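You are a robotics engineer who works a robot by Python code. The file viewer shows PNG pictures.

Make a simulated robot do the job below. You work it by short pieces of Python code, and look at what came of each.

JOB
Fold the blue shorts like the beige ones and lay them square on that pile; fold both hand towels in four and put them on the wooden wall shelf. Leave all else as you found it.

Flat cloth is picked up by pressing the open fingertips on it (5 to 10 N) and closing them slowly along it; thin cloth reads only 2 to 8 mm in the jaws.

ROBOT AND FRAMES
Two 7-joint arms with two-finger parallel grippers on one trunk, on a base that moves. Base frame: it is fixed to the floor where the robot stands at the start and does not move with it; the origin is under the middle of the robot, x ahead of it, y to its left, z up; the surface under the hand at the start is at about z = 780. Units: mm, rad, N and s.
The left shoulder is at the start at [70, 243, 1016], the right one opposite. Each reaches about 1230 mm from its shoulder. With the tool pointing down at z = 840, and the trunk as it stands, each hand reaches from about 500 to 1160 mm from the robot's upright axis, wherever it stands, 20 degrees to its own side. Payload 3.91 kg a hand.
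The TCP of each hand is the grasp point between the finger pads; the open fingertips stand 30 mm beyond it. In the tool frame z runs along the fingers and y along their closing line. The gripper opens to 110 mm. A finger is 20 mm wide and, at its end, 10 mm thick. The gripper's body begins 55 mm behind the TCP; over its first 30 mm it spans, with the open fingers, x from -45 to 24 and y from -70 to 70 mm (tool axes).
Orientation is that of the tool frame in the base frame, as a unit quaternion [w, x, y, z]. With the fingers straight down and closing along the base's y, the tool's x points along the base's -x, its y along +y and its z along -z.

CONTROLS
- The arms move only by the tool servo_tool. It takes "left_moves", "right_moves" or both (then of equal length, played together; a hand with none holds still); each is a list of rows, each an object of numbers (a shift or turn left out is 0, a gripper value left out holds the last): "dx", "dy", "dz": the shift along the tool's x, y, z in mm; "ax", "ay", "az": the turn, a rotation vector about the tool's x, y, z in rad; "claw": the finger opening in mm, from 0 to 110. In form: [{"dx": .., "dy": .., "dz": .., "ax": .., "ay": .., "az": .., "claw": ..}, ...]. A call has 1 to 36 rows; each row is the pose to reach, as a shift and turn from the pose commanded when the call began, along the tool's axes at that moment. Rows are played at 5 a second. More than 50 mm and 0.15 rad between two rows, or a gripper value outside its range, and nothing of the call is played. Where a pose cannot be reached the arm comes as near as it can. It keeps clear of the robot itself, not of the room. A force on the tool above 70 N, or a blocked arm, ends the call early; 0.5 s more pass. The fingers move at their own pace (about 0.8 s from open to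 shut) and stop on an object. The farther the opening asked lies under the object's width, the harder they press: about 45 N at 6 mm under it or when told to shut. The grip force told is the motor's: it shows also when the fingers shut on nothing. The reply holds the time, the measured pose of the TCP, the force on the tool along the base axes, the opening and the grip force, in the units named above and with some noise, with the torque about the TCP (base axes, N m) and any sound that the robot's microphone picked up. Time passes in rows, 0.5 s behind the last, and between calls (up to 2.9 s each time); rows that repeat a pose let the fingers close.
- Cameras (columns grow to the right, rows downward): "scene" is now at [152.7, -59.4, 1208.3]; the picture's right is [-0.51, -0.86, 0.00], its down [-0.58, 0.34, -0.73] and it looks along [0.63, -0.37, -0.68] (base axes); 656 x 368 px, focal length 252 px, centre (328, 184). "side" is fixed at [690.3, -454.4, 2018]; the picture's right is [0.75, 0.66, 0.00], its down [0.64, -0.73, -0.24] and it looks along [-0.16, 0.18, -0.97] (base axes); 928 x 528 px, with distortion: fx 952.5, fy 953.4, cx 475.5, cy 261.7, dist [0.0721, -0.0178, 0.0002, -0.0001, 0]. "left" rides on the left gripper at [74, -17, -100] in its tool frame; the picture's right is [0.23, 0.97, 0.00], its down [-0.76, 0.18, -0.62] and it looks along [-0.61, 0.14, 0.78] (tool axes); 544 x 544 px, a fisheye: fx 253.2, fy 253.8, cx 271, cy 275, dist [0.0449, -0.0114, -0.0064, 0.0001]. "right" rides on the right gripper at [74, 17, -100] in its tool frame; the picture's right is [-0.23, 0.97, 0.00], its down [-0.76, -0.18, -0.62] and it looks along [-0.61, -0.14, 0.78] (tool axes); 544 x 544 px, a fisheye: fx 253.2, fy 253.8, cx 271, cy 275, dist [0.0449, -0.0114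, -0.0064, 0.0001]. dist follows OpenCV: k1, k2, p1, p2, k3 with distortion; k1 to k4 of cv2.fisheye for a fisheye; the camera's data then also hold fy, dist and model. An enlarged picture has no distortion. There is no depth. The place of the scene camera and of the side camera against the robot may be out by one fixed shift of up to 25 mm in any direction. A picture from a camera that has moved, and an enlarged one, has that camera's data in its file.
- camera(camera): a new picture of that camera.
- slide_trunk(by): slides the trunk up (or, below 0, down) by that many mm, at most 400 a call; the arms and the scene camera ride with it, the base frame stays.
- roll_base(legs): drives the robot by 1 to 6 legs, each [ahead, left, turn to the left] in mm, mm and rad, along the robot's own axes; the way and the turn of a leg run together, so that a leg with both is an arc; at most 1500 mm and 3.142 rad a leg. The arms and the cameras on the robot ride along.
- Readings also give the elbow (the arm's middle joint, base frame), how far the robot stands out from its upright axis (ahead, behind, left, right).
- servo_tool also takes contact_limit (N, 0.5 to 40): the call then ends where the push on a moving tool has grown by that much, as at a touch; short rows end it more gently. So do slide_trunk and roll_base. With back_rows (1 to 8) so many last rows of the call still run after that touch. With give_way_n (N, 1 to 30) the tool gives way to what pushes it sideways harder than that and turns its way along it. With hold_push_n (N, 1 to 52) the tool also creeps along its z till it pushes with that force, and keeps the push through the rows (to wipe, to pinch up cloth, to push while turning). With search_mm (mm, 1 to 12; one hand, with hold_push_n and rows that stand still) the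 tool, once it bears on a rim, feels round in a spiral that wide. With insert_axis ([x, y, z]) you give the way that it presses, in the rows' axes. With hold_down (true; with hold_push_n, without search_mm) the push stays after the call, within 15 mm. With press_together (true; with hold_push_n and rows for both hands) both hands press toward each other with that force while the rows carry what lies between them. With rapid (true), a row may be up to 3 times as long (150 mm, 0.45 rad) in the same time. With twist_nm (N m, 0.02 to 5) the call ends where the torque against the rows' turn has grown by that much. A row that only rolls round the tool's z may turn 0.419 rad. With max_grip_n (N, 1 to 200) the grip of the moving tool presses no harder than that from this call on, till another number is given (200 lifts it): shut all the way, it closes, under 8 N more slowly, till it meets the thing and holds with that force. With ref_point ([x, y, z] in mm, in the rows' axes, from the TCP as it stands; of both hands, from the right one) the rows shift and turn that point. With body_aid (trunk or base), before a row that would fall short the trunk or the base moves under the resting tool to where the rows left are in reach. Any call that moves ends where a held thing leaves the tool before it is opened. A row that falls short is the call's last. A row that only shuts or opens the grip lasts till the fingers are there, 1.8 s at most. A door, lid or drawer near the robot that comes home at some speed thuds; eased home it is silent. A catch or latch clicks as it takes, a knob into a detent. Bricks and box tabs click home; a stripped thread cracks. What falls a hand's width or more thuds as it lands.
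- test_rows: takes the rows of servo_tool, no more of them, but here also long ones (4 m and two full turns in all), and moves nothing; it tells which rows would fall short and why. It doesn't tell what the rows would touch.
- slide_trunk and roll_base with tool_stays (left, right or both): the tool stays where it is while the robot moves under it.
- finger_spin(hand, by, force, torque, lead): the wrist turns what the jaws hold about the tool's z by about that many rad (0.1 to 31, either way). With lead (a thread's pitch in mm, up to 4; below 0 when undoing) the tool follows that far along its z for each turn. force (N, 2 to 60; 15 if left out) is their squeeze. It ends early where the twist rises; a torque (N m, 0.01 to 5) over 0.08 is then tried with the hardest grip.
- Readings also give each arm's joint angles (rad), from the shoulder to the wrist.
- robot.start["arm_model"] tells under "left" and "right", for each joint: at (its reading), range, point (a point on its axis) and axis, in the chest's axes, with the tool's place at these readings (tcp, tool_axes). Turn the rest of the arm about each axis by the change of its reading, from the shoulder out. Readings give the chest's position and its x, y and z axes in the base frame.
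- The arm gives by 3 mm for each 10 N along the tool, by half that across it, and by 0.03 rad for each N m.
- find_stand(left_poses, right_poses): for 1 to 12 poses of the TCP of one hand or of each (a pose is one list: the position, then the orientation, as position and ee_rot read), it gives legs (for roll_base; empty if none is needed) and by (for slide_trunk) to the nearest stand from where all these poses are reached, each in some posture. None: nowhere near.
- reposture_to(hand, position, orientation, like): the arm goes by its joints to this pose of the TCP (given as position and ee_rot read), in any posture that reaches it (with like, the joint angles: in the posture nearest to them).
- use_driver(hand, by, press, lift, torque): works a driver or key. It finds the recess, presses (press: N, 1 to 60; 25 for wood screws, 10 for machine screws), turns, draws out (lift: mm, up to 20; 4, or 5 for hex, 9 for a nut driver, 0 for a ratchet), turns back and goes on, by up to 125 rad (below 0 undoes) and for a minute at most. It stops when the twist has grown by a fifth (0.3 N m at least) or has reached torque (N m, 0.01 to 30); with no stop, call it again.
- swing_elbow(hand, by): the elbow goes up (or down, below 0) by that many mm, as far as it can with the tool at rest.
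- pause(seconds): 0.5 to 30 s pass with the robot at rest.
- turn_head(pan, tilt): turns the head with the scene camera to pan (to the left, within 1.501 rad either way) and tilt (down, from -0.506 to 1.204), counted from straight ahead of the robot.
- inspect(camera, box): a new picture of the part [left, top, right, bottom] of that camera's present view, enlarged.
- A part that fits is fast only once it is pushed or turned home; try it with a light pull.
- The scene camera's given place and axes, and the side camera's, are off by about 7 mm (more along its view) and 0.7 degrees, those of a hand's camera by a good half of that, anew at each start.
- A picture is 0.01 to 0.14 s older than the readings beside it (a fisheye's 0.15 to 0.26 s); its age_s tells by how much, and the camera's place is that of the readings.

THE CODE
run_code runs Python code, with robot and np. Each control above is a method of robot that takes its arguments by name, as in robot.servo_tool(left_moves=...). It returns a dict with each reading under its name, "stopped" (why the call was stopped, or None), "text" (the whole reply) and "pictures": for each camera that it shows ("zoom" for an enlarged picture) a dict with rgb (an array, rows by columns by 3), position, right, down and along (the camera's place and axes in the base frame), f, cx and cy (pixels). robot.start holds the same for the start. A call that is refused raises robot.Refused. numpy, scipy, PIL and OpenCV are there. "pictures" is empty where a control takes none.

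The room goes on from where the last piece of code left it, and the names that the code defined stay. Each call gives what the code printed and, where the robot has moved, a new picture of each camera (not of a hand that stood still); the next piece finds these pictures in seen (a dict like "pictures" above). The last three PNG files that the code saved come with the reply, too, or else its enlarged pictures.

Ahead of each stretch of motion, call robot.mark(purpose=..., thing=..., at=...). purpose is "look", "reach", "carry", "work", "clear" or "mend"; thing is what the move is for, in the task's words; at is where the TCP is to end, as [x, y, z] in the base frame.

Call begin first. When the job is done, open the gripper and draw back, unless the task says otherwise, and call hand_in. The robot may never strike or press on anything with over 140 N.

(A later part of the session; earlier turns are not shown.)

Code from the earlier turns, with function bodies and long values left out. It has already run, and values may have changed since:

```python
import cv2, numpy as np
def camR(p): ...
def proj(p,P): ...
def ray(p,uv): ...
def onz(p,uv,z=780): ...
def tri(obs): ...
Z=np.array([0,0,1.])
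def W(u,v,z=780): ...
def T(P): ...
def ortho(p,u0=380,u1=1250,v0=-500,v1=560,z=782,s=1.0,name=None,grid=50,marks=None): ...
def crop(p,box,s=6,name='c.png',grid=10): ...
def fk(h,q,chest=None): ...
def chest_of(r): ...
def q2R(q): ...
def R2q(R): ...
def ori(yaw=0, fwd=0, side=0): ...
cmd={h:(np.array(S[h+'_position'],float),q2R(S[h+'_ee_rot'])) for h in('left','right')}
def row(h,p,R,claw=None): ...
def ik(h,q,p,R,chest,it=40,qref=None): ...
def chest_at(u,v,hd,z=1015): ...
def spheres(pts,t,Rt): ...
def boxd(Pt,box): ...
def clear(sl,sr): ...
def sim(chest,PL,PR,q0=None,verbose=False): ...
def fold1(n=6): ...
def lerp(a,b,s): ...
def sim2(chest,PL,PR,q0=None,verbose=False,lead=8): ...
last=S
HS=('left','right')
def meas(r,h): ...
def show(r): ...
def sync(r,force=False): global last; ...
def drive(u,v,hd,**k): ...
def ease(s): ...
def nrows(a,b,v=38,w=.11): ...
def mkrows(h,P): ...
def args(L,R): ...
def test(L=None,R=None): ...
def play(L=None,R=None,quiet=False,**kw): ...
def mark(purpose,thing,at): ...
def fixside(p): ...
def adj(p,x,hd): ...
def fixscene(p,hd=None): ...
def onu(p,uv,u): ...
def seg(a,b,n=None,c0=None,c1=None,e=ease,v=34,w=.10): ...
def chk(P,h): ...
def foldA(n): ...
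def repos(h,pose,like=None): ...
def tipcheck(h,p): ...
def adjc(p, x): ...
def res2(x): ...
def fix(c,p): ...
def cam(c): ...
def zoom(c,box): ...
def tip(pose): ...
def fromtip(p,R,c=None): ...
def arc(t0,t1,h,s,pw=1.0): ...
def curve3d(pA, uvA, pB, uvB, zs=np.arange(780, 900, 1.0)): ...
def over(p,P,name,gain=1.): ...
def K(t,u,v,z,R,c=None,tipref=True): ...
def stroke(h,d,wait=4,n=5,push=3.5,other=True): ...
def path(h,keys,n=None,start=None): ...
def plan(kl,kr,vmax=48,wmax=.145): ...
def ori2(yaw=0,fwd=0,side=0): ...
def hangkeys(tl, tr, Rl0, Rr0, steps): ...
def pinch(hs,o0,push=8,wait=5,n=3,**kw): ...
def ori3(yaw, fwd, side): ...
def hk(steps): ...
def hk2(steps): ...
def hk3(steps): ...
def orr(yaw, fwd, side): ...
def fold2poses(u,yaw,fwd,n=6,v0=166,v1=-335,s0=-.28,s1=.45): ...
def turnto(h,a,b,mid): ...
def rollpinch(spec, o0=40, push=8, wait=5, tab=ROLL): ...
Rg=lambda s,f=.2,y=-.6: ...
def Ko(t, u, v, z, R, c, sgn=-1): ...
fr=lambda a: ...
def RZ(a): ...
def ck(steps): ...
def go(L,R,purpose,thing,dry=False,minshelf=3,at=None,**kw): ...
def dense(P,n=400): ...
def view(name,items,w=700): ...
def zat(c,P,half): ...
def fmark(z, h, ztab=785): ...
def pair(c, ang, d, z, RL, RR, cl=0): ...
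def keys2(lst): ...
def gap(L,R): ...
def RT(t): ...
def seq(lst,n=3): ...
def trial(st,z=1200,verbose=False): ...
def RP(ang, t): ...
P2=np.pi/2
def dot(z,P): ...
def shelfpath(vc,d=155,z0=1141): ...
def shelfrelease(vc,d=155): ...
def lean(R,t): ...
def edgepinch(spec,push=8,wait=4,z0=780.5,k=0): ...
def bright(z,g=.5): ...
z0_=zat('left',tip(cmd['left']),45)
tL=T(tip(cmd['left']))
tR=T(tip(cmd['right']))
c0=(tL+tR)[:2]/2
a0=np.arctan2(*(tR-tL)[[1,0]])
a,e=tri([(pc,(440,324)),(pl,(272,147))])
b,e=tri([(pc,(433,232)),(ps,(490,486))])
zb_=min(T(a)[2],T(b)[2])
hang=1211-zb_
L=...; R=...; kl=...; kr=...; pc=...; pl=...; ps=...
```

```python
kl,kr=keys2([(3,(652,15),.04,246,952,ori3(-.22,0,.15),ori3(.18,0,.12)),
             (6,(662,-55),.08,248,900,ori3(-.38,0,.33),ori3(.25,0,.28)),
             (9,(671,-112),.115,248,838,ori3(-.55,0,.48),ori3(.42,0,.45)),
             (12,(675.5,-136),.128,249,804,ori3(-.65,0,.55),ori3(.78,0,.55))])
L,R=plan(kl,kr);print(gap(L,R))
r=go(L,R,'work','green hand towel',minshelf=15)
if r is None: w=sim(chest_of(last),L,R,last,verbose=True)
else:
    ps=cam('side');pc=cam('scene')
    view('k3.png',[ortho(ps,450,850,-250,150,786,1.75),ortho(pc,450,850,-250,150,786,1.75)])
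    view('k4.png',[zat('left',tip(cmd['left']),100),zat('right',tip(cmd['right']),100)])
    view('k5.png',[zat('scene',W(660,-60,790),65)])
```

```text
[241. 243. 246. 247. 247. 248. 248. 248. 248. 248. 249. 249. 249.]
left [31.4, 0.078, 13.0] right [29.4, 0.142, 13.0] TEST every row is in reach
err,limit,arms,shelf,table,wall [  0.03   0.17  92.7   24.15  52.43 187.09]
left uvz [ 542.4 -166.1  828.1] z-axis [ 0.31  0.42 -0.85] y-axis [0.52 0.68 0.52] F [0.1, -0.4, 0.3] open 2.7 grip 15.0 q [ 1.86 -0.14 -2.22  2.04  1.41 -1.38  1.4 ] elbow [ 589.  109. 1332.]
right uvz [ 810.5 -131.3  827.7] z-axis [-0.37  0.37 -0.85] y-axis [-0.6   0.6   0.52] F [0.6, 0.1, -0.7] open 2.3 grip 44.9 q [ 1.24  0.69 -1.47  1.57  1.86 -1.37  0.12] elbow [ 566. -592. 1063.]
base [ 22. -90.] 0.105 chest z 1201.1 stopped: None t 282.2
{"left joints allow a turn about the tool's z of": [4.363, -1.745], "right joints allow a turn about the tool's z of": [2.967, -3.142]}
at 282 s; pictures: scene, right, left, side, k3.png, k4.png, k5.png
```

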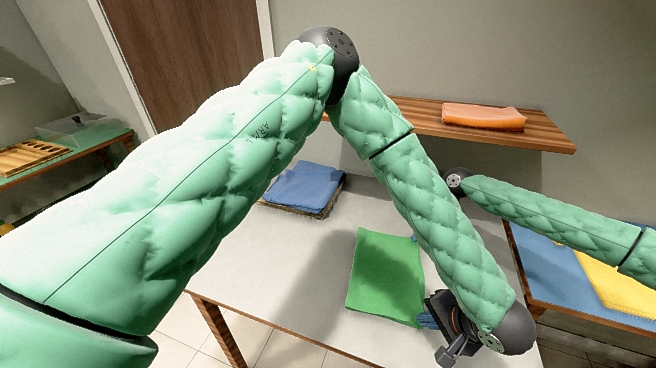

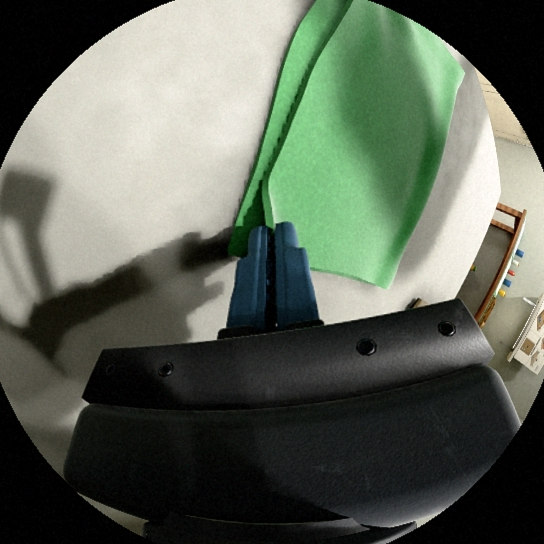

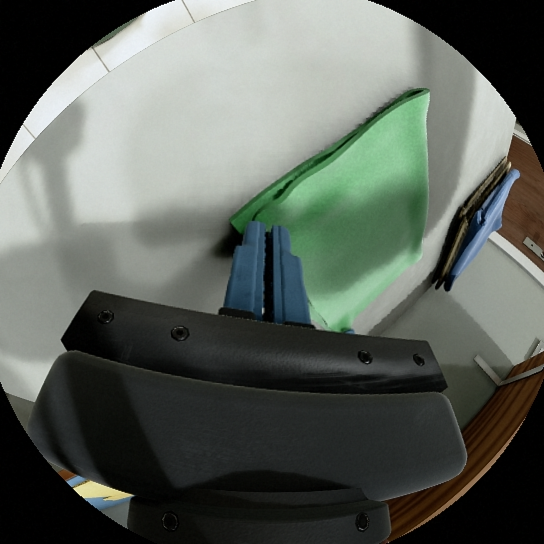

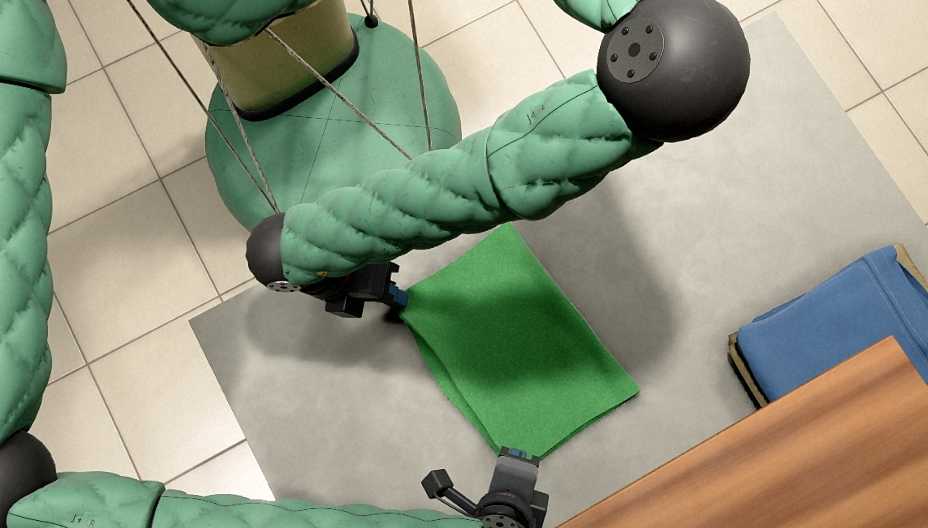

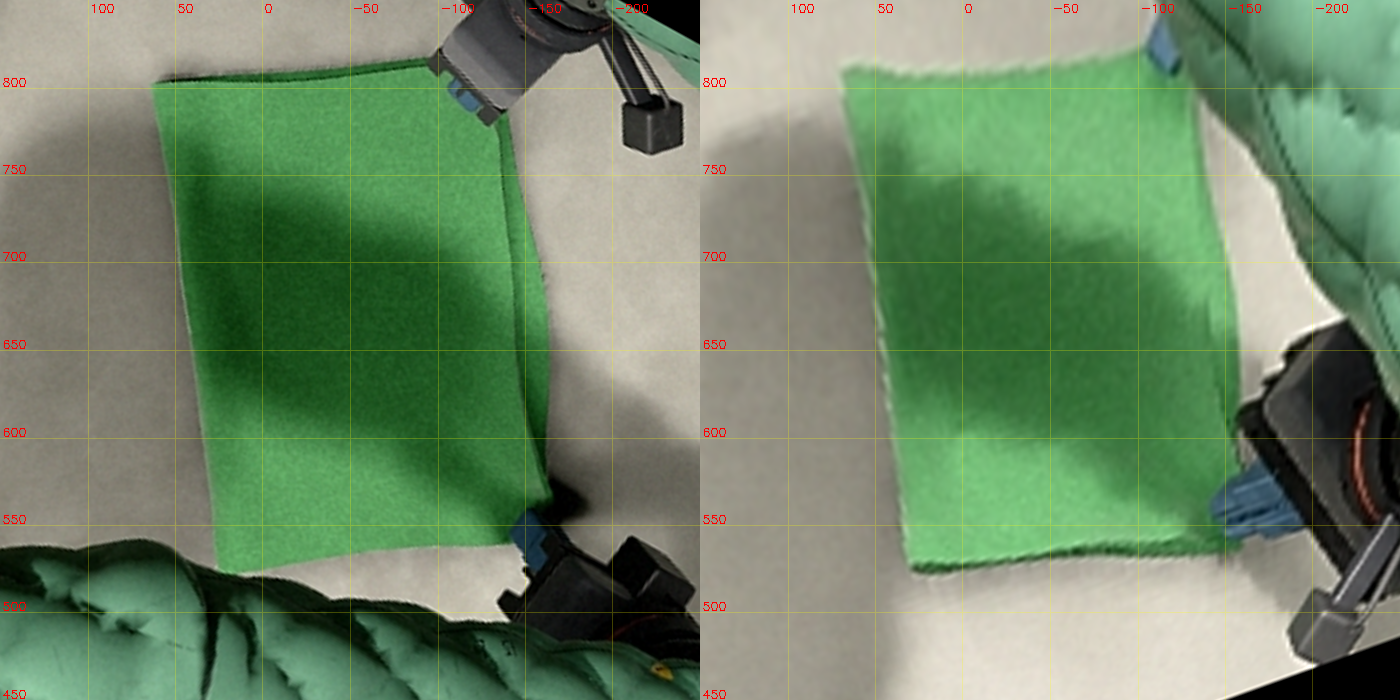

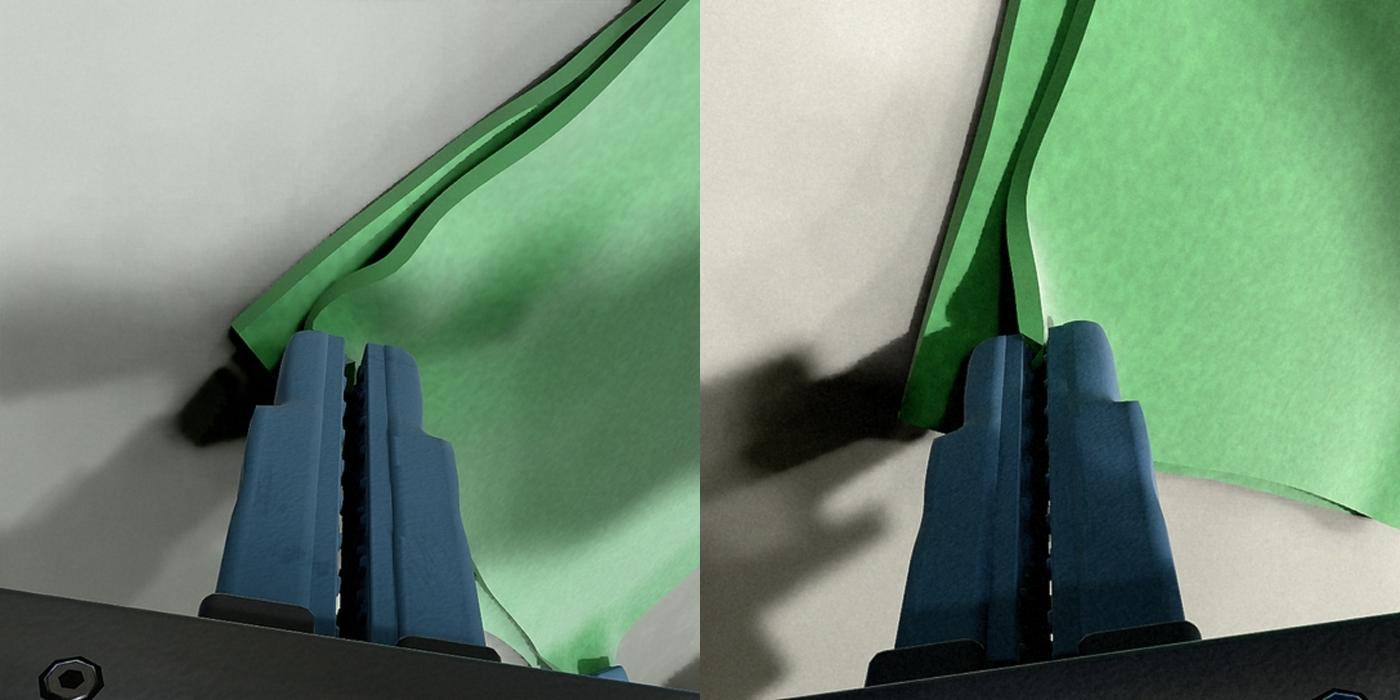

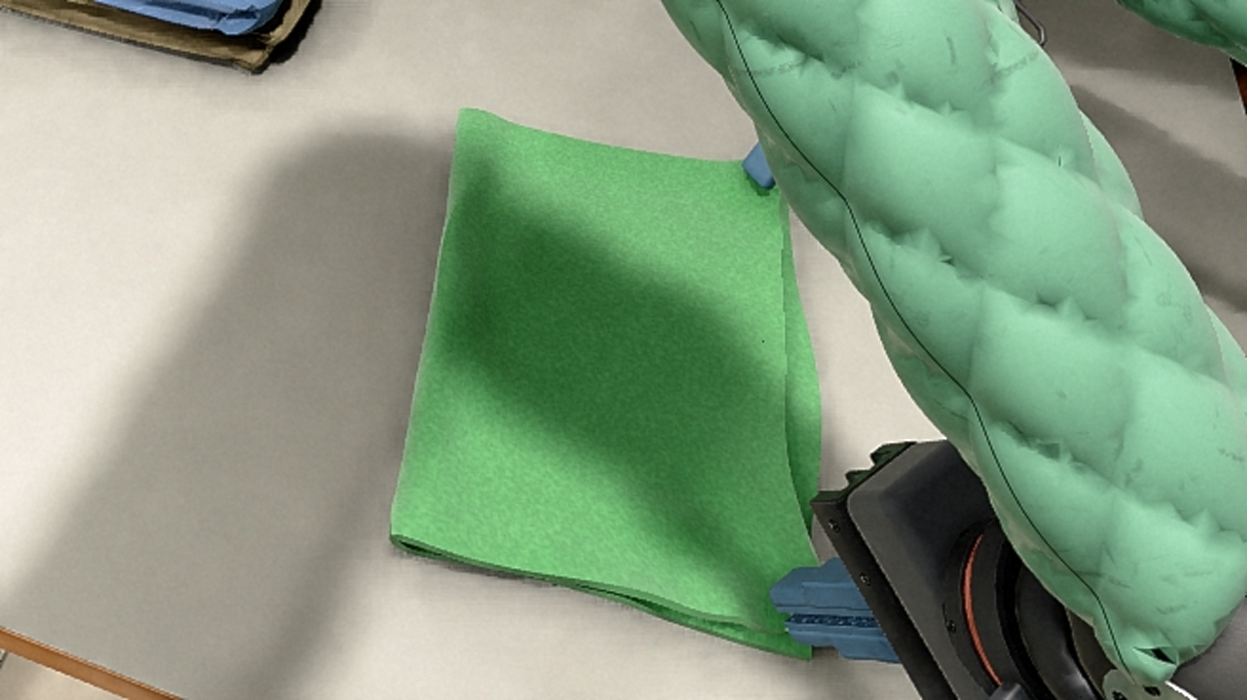

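```python
RL=cmd['left'][1];RR=cmd['right'][1]
tL=T(tip(cmd['left']))+[-4,-4,0];tR=T(tip(cmd['right']))+[3,-5,0]
kl=[K(2,*tL,RL,0),K(3,tL[0],tL[1],tL[2]+1,RL,18),K(4,tL[0]-1,tL[1]-1,tL[2]+4,RL,32),K(5,tL[0]-3,tL[1]-3,tL[2]+9,RL,34),K(8,550,-160,850,ori3(-.55,0,.4),40)]
kr=[K(2,*tR,RR,0),K(3,tR[0],tR[1],tR[2]+1,RR,18),K(4,tR[0]+1,tR[1]-1,tR[2]+4,RR,32),K(5,tR[0]+2,tR[1]-3,tR[2]+9,RR,34),K(8,775,-135,845,ori3(.9,0,.3),40)]
L,R=plan(kl,kr);print(gap(L,R),[x[2] for x in L])
r=go(L,R,'clear','green hand towel',minshelf=15)
if r is not None:
    ps=cam('side');pc=cam('scene')
    view('k6.png',[ortho(ps,450,850,-250,150,786,1.75),ortho(pc,450,850,-250,150,786,1.75)])
    view('k7.png',[zat('left',W(560,-150,790),100),zat('right',W(795,-125,790),100)])
    view('k8.png',[zat('scene',W(660,-60,790),65)])
```

```text
[252. 256. 256. 258. 261. 252. 235. 226.] [0.0, 0.0, 18.0, 32.0, 34.0, 36.0, 38.0, 40.0]
left [17.8, 0.087, 8.0] right [22.2, 0.133, 8.0] TEST every row is in reach
err,limit,arms,shelf,table,wall [  0.01   0.27 144.44  31.49  52.43 183.09]
left uvz [ 544.3 -171.8  876.7] z-axis [ 0.2   0.33 -0.92] y-axis [0.48 0.79 0.39] F [0.1, -0.3, 0.6] open 41.3 grip 0.1 q [ 1.88 -0.03 -2.11  2.06  1.51 -1.34  1.39] elbow [ 588.  165. 1348.]
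right uvz [ 782.4 -141.4  872.4] z-axis [-0.23  0.18 -0.96] y-axis [-0.75  0.6   0.29] F [0.5, -0.1, -0.2] open 40.6 grip 0.1 q [ 1.35  0.72 -1.53  1.74  1.67 -1.43  0.2 ] elbow [ 568. -607. 1109.]
base [ 22. -90.] 0.105 chest z 1201.2 stopped: None t 284.6
{"left joints allow a turn about the tool's z of": [4.363, -1.571], "right joints allow a turn about the tool's z of": [2.793, -3.142]}
at 285 s; pictures: scene, right, left, side, k6.png, k7.png, k8.png
```

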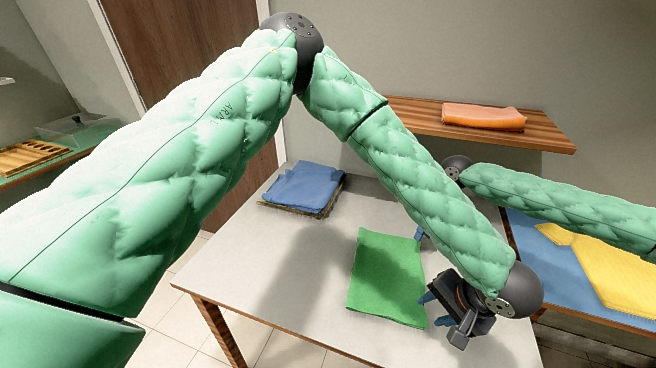

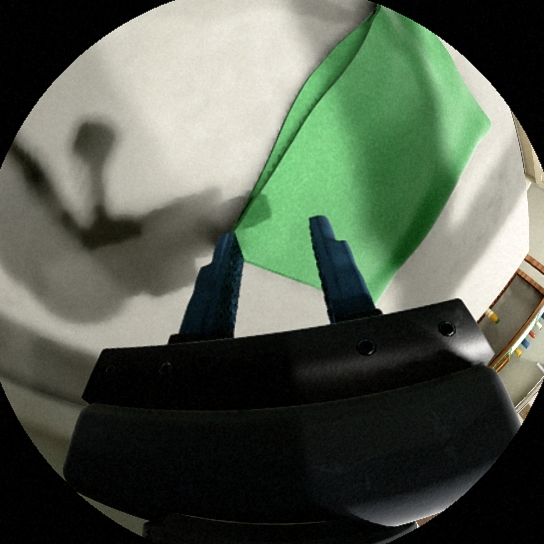

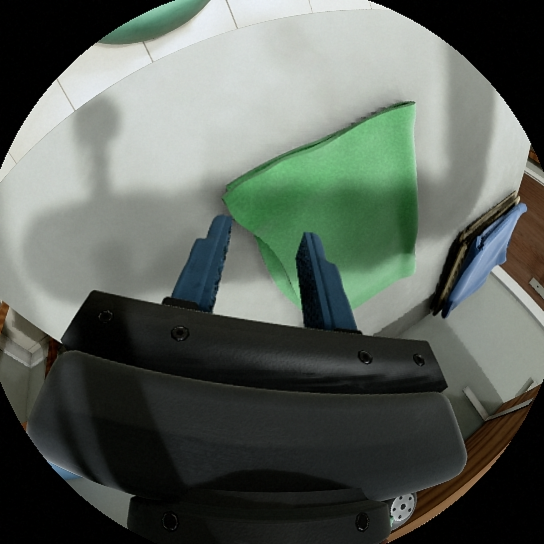

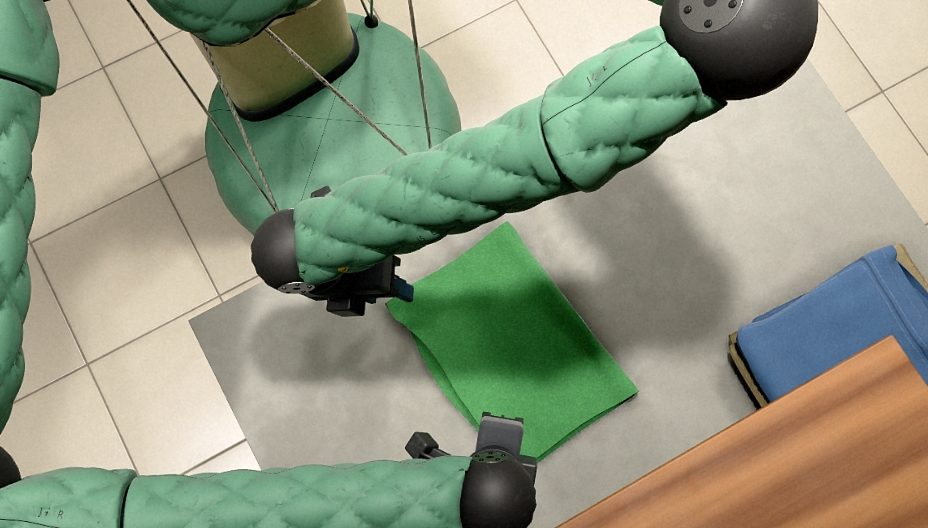

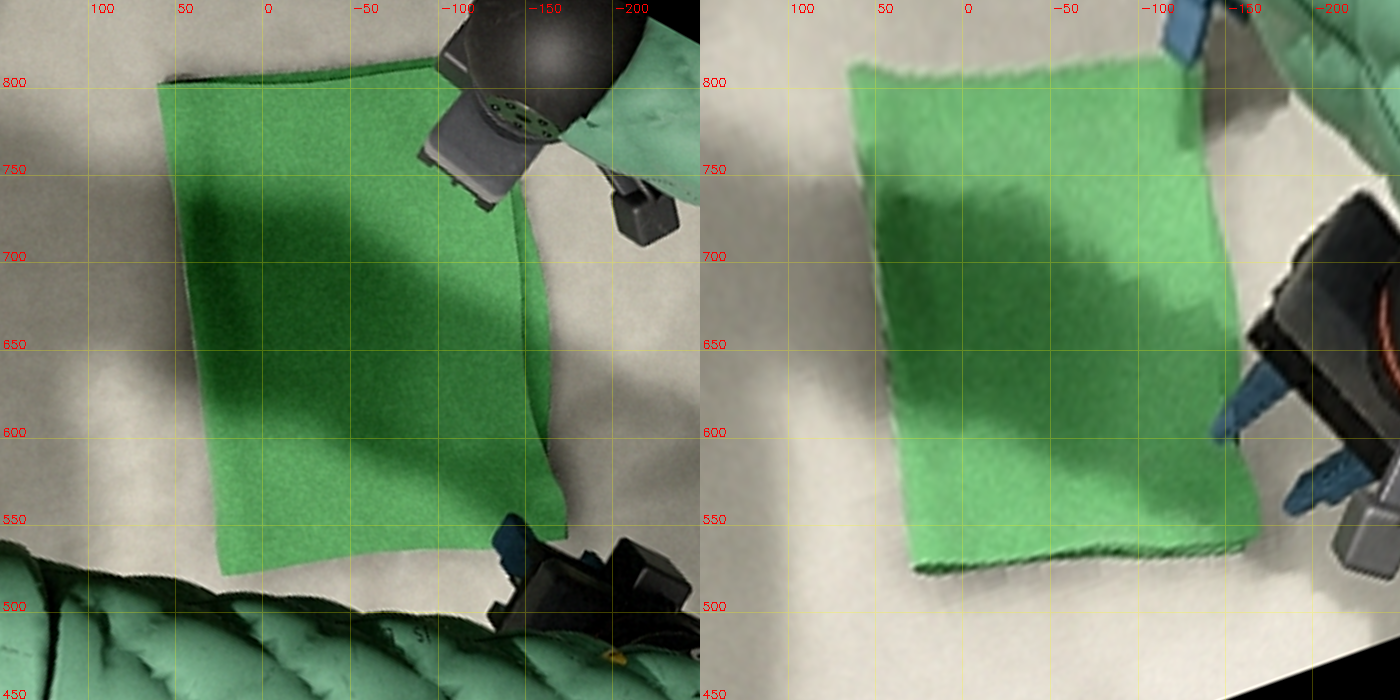

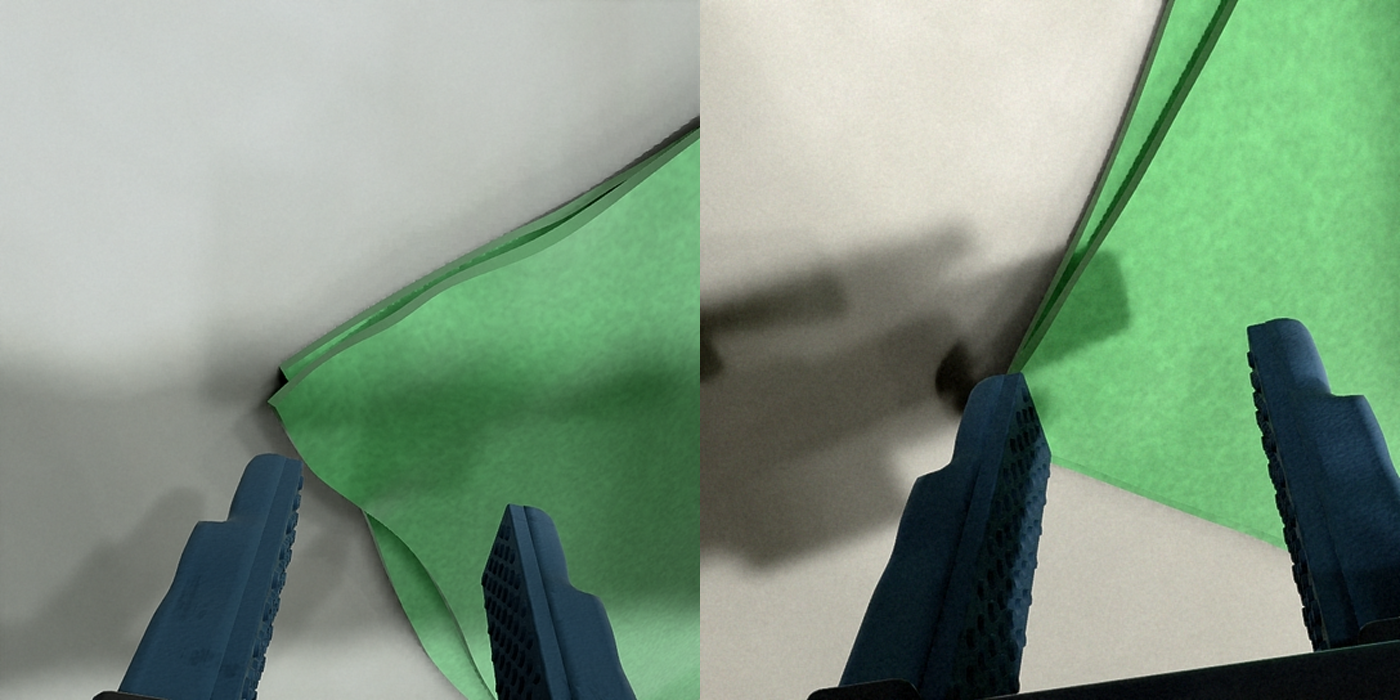

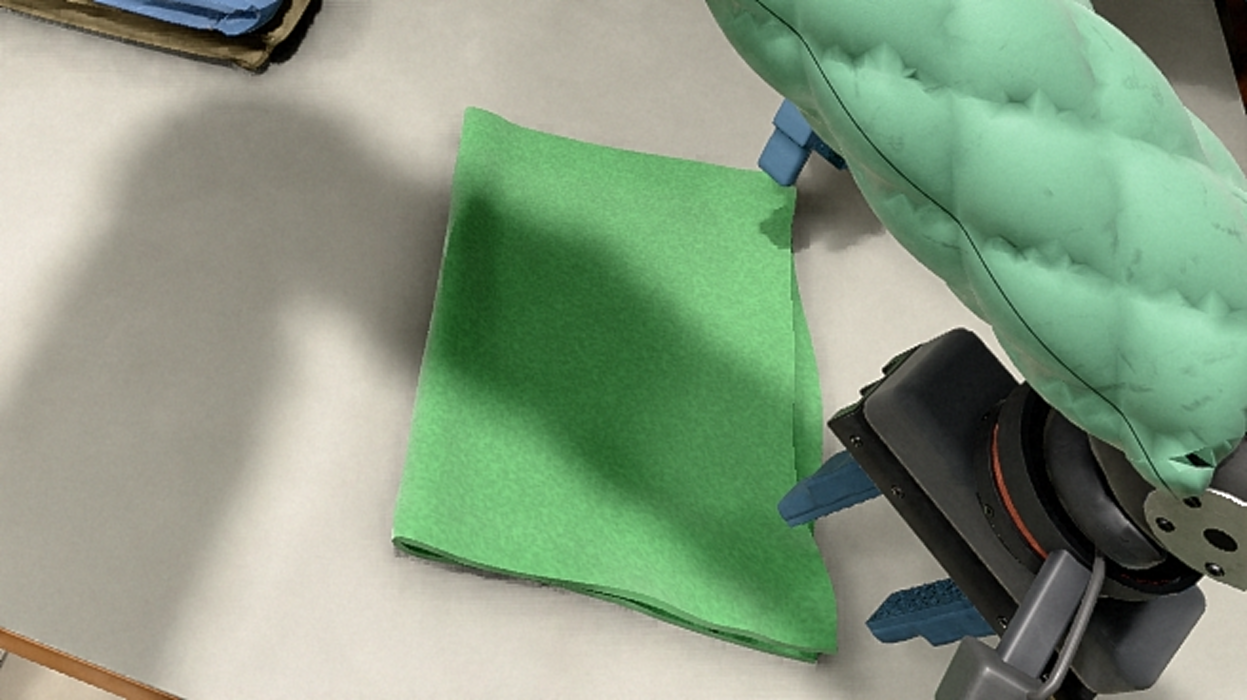

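```python
ag=-1.485;RL,RR=RP(ag,0)
kl=[K(5,590,-55,858,ori3(-1.0,0,.17),52),K(11,665,18,812,RL,62)]
kr=[K(5,745,-137,850,ori3(1.2,0,.16),52),K(11,677.6,-131,812,RR,62)]
L,R=plan(kl,kr)
r=go(L,R,'reach','green hand towel',minshelf=15)
if r is not None:
    pl=cam('left');pr=cam('right')
    view('l1.png',[ortho(pl,470,870,-250,150,786,1.75),ortho(pr,470,870,-250,150,786,1.75)])
    view('l2.png',[fmark(zat('left',W(665,18,790),130),'left',789),fmark(zat('right',W(677,-131,790),130),'right',789)])
```

```text
left [31.3, 0.133, 11.0] right [18.6, 0.106, 11.0] TEST every row is in reach
err,limit,arms,shelf,table,wall [  0.     0.34  35.63  35.13  84.99 250.44]
left uvz [665.4  16.8 840.5] z-axis [ 0.  0. -1.] y-axis [1.   0.09 0.  ] F [0.1, -0.1, 0.3] open 62.4 grip 0.1 q [ 1.84  0.45 -2.22  2.    1.58 -0.99 -0.12] elbow [ 529.  416. 1312.]
right uvz [ 677.6 -131.   840.9] z-axis [-0. -0. -1.] y-axis [-1.   -0.08  0.  ] F [0.8, -0.2, -0.1] open 62.4 grip 0.0 q [ 1.38  0.74 -1.67  2.04  1.33 -1.44 -0.22] elbow [ 565. -615. 1114.]
base [ 22. -90.] 0.105 chest z 1199.9 stopped: None t 287.3
{"left joints allow a turn about the tool's z of": [2.793, -3.142], "right joints allow a turn about the tool's z of": [3.316, -2.793]}
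at 287 s; pictures: scene, right, left, side, l1.png, l2.png
```

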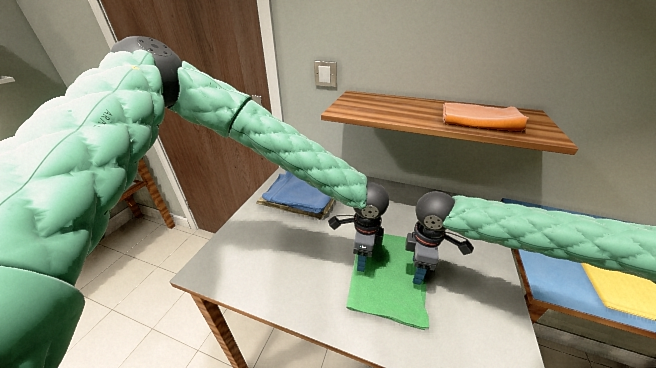

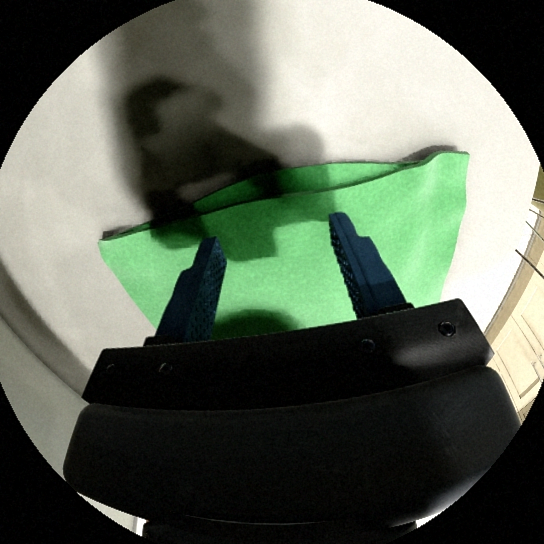

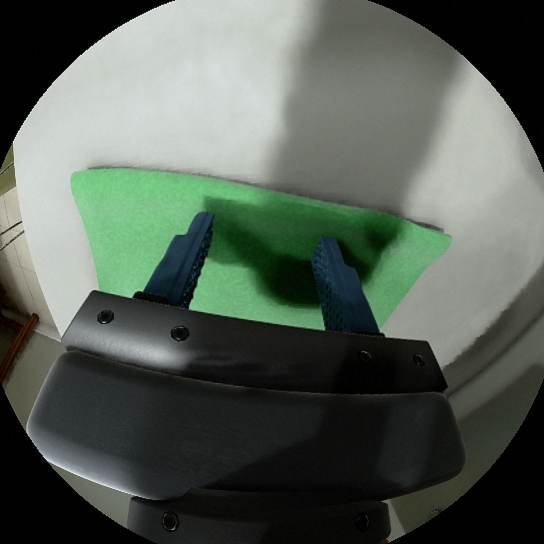

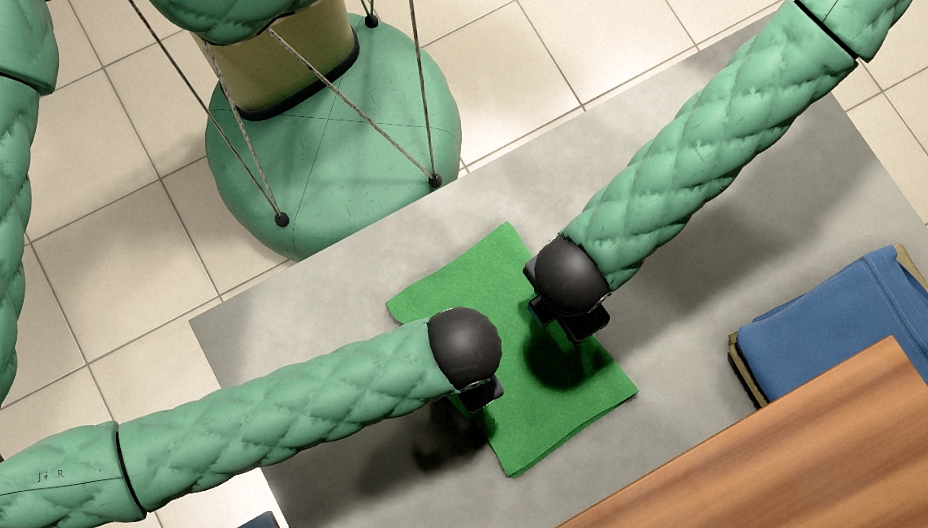

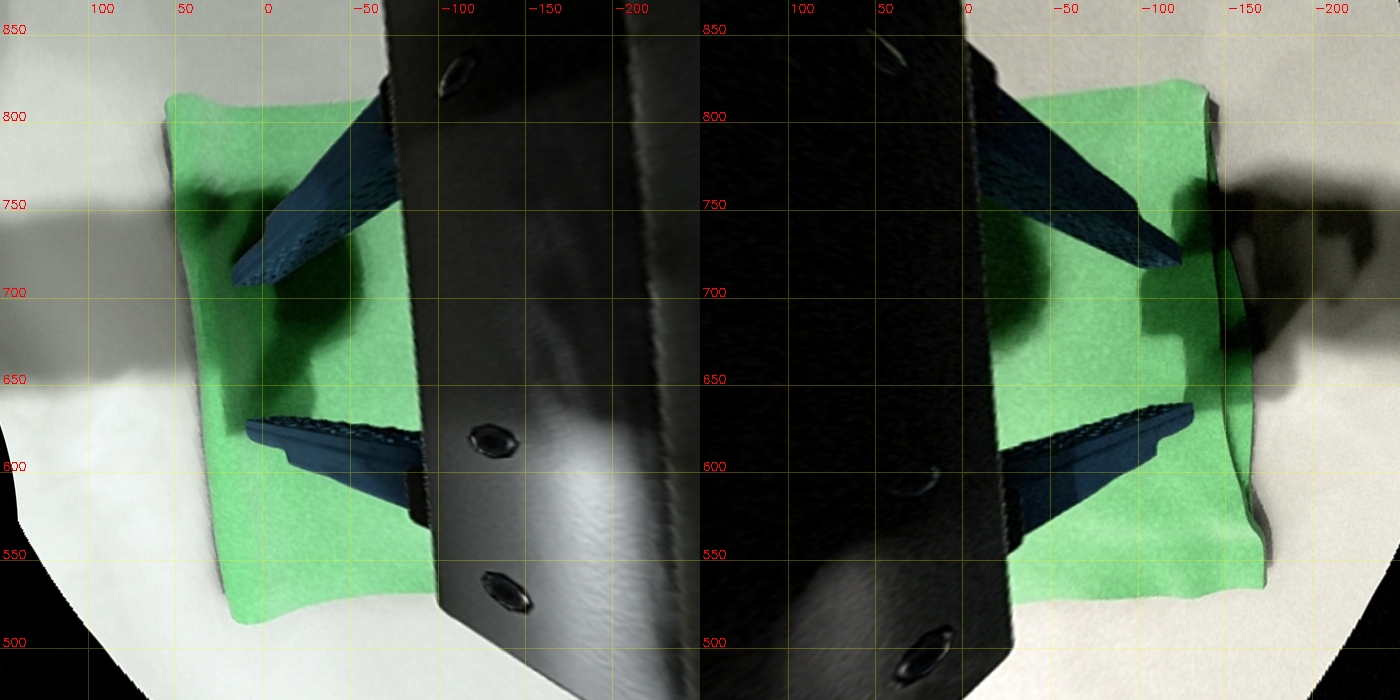

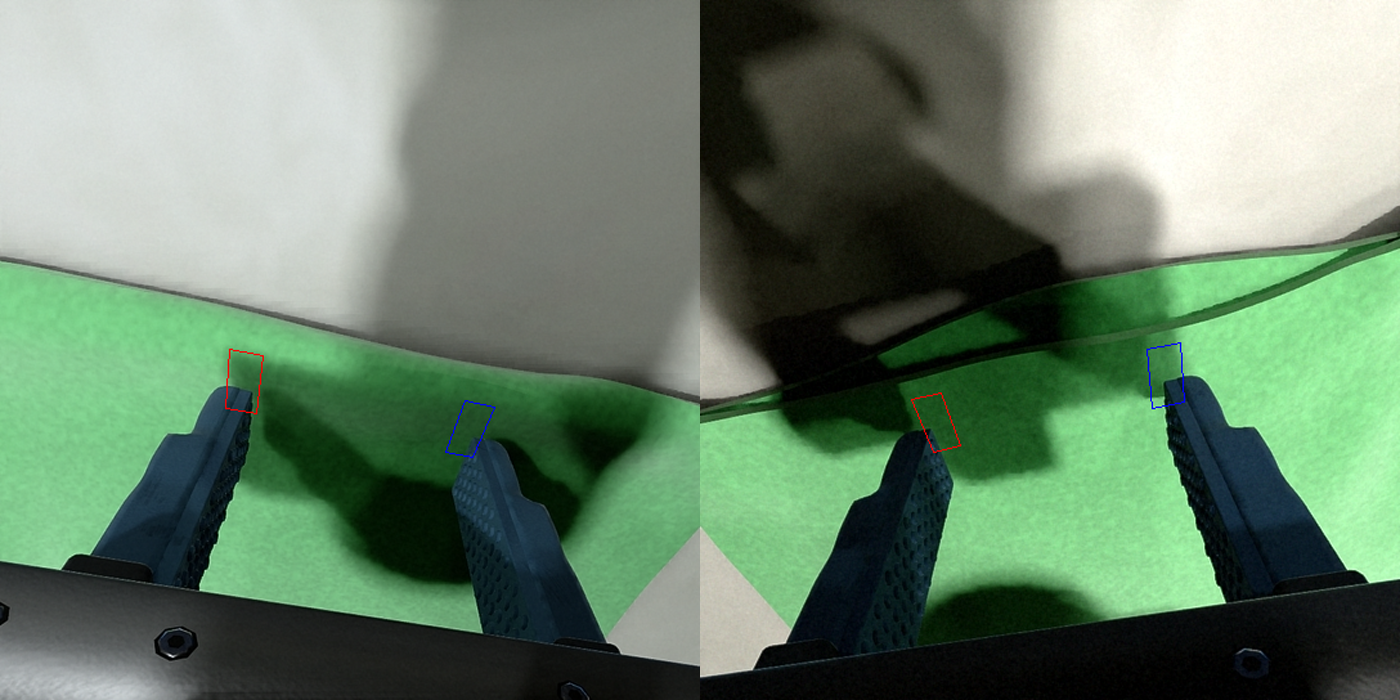

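```python
L,R=plan([K(2,666,18,791,RL,62)],[K(2,678,-131,791,RR,62)])
r=go(L,R,'reach','green hand towel')
mark('work','green hand towel',cmd['right'][0])
r=pinch(HS,62,push=8,wait=3,n=3)
for h in HS:
    m=meas(r,h);cmd[h]=(m[0]+2.5*m[1][:,2],cmd[h][1])
view('l3.png',[zat('left',tip(cmd['left']),90),zat('right',tip(cmd['right']),90)])
view('l4.png',[zat('scene',W(660,-60,790),65)])
```

```text
left [10.5, 0.0, 2.0] right [10.5, 0.0, 2.0] TEST every row is in reach
err,limit,arms,shelf,table,wall [  0.     0.33  49.48 174.46  63.99 360.02]
left uvz [665.9  16.8 820.8] z-axis [ 0.  0. -1.] y-axis [1.   0.09 0.  ] F [0.1, -0.5, 0.9] open 62.4 grip 0.0 q [ 1.76  0.47 -2.18  1.98  1.51 -1.02 -0.11] elbow [ 531.  426. 1278.]
right uvz [ 677.7 -131.   820. ] z-axis [-0. -0. -1.] y-axis [-1.   -0.08  0.  ] F [0.7, 0.4, -0.2] open 62.4 grip 0.0 q [ 1.35  0.73 -1.69  2.03  1.3  -1.41 -0.22] elbow [ 564. -612. 1107.]
base [ 22. -90.] 0.105 chest z 1204.3 stopped: None t 288.1
{"left joints allow a turn about the tool's z of": [2.793, -3.142], "right joints allow a turn about the tool's z of": [3.316, -2.793]}
left uvz [666.1  16.  817.6] z-axis [-0.01 -0.   -1.  ] y-axis [ 1.    0.09 -0.01] F [-1.3, -0.7, 9.3] open 8.6 grip 44.5 q [ 1.75  0.47 -2.17  1.97  1.52 -1.03 -0.12] elbow [ 532.  425. 1273.]
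right uvz [ 678.3 -130.4  816.4] z-axis [ 0.  0. -1.] y-axis [-1.   -0.08 -0.  ] F [1.4, 2.6, 6.8] open 9.4 grip 44.6 q [ 1.34  0.73 -1.68  2.02  1.29 -1.41 -0.23] elbow [ 564. -612. 1103.]
base [ 22. -90.] 0.105 chest z 1203.6 stopped: None t 291.3
{'left_mean force': [-0.28, -0.52, 6.76], 'right_mean force': [0.89, 0.69, 6.74], "left joints allow a turn about the tool's z of": [2.793, -3.142], "right joints allow a turn about the tool's z of": [3.316, -2.793]}
at 291 s; pictures: scene, right, left, side, l3.png, l4.png
```

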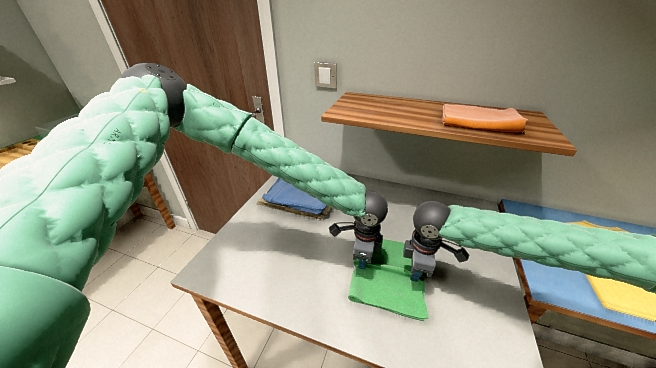

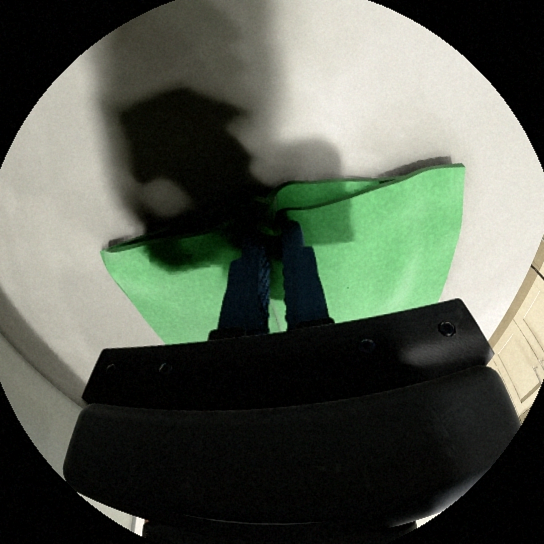

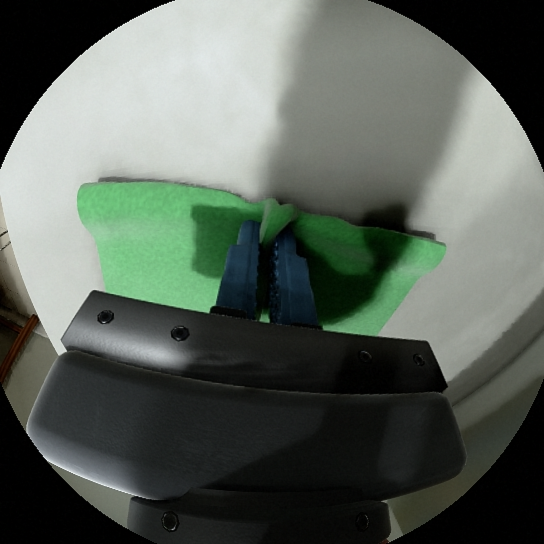

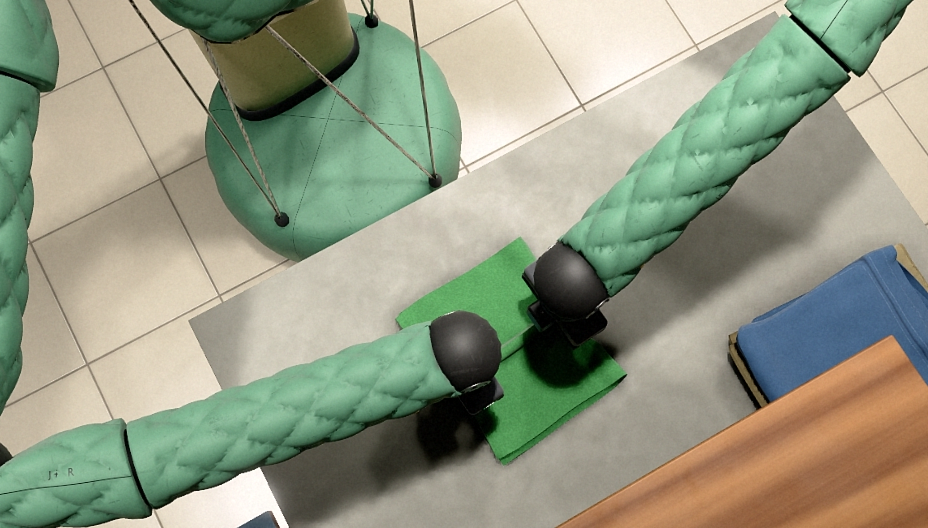

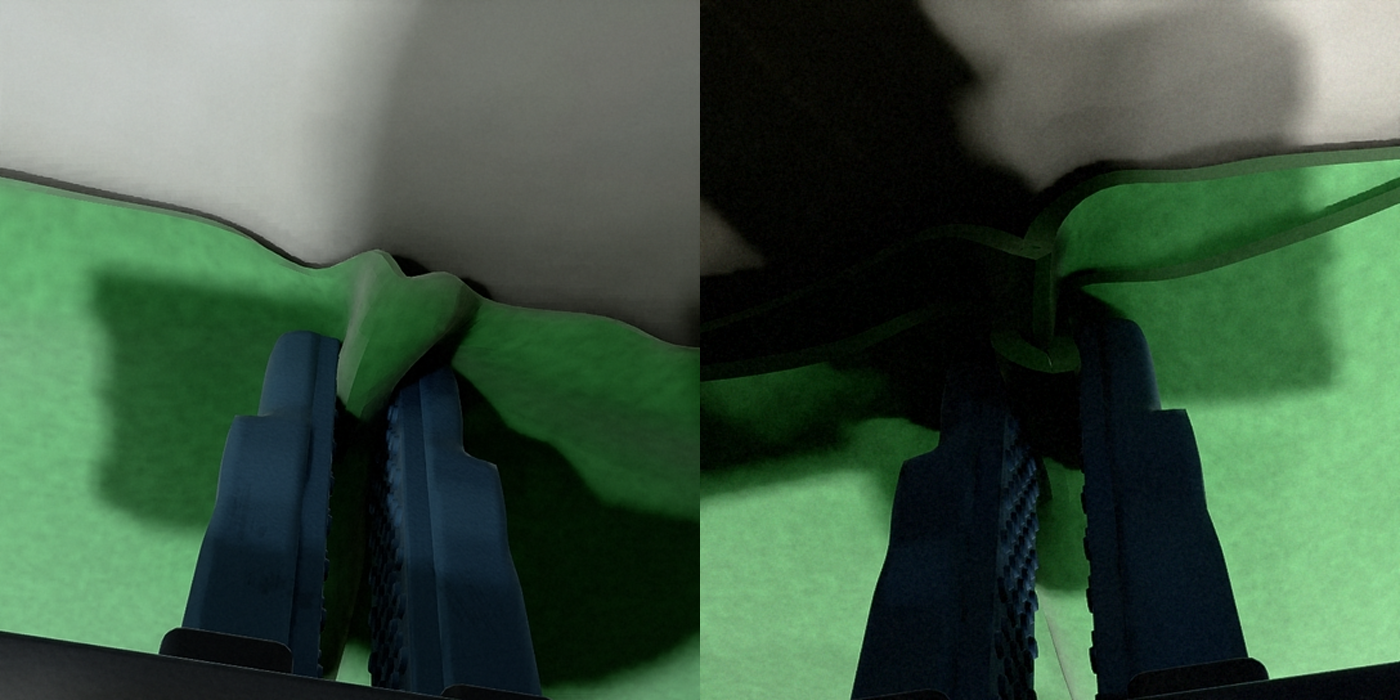

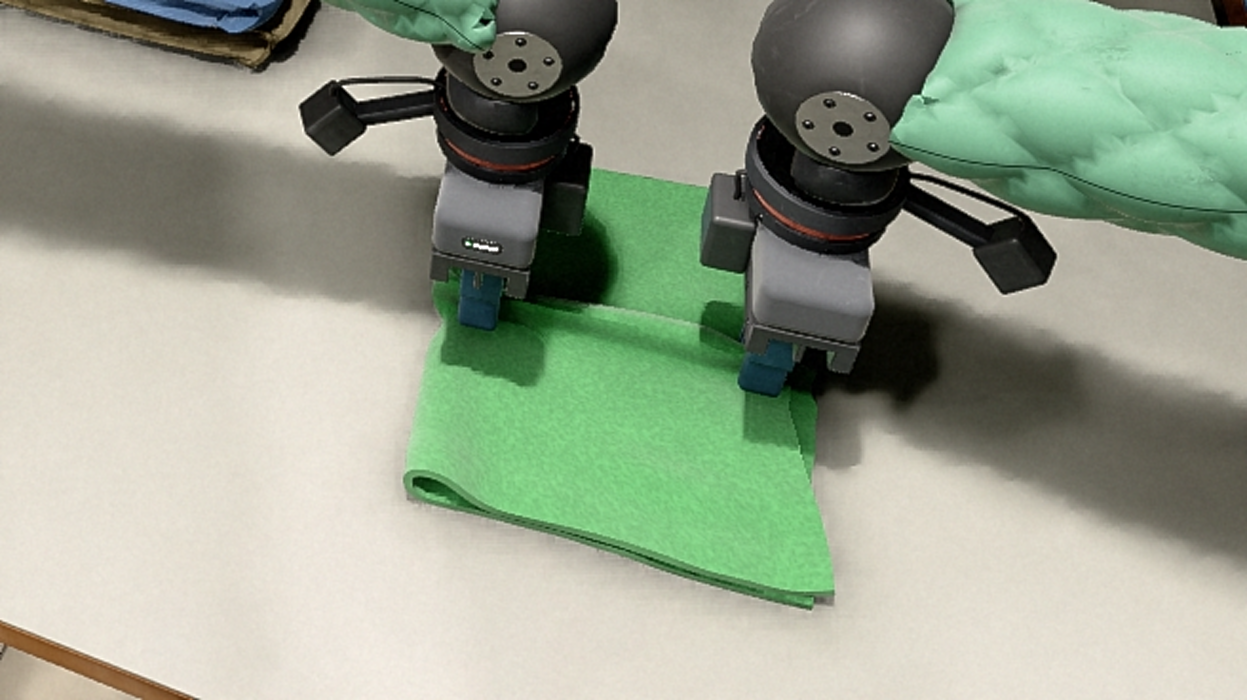

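```python
tL=T(tip(cmd['left']));tR=T(tip(cmd['right']));c0=(tL+tR)[:2]/2;a0=np.arctan2(*(tR-tL)[[1,0]]);print(c0,a0,np.linalg.norm(tL-tR))
kl,kr=keys2([(2,c0,a0,148,825,*RP(ag,0)),(6,c0+[3,5],a0-.02,149,930,*RP(ag-.02,0)),(15,(760,20),-P2,149,1280,*RP(-P2,.15))])
L,R=plan(kl,kr);print(gap(L,R))
r=go(L,R,'carry','green hand towel',minshelf=15)
view('l5.png',[zat('left',tip(cmd['left'])-Z*50,110),zat('right',tip(cmd['right'])-Z*50,110)])
view('l6.png',[zat('scene',W(760,20,1230),55)])
```

```text
[672.231 -57.165] -1.4874654880606275 146.92798339239948
[147. 148. 148. 148. 149. 149. 149. 149. 149. 149. 149. 149. 149. 149. 149. 149. 149. 149.]
left [45.9, 0.021, 18.0] right [45.6, 0.021, 18.0] TEST every row is in reach
err,limit,arms,shelf,table,wall [  0.03   0.25  47.82 103.61  89.69 292.74]
left uvz [ 755.5   96.6 1308.3] z-axis [ 0.14 -0.01 -0.99] y-axis [0.99 0.   0.14] F [-1.1, -3.3, -0.3] open 8.2 grip 44.1 q [ 2.24  0.63 -1.87  1.77  1.99 -1.5  -0.61] elbow [ 399.  485. 1476.]
right uvz [ 755.1  -51.4 1308.3] z-axis [ 0.15 -0.   -0.99] y-axis [-0.99 -0.   -0.15] F [1.6, 3.3, -0.5] open 8.6 grip 42.4 q [ 1.92  0.54 -1.44  1.76  1.78 -1.78 -0.22] elbow [ 591. -521. 1371.]
base [ 22. -90.] 0.105 chest z 1200.4 stopped: None t 295.4
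{"left joints allow a turn about the tool's z of": [2.443, -3.84], "right joints allow a turn about the tool's z of": [3.316, -2.793]}
at 297 s; pictures: scene, right, left, side, l5.png, l6.png
```

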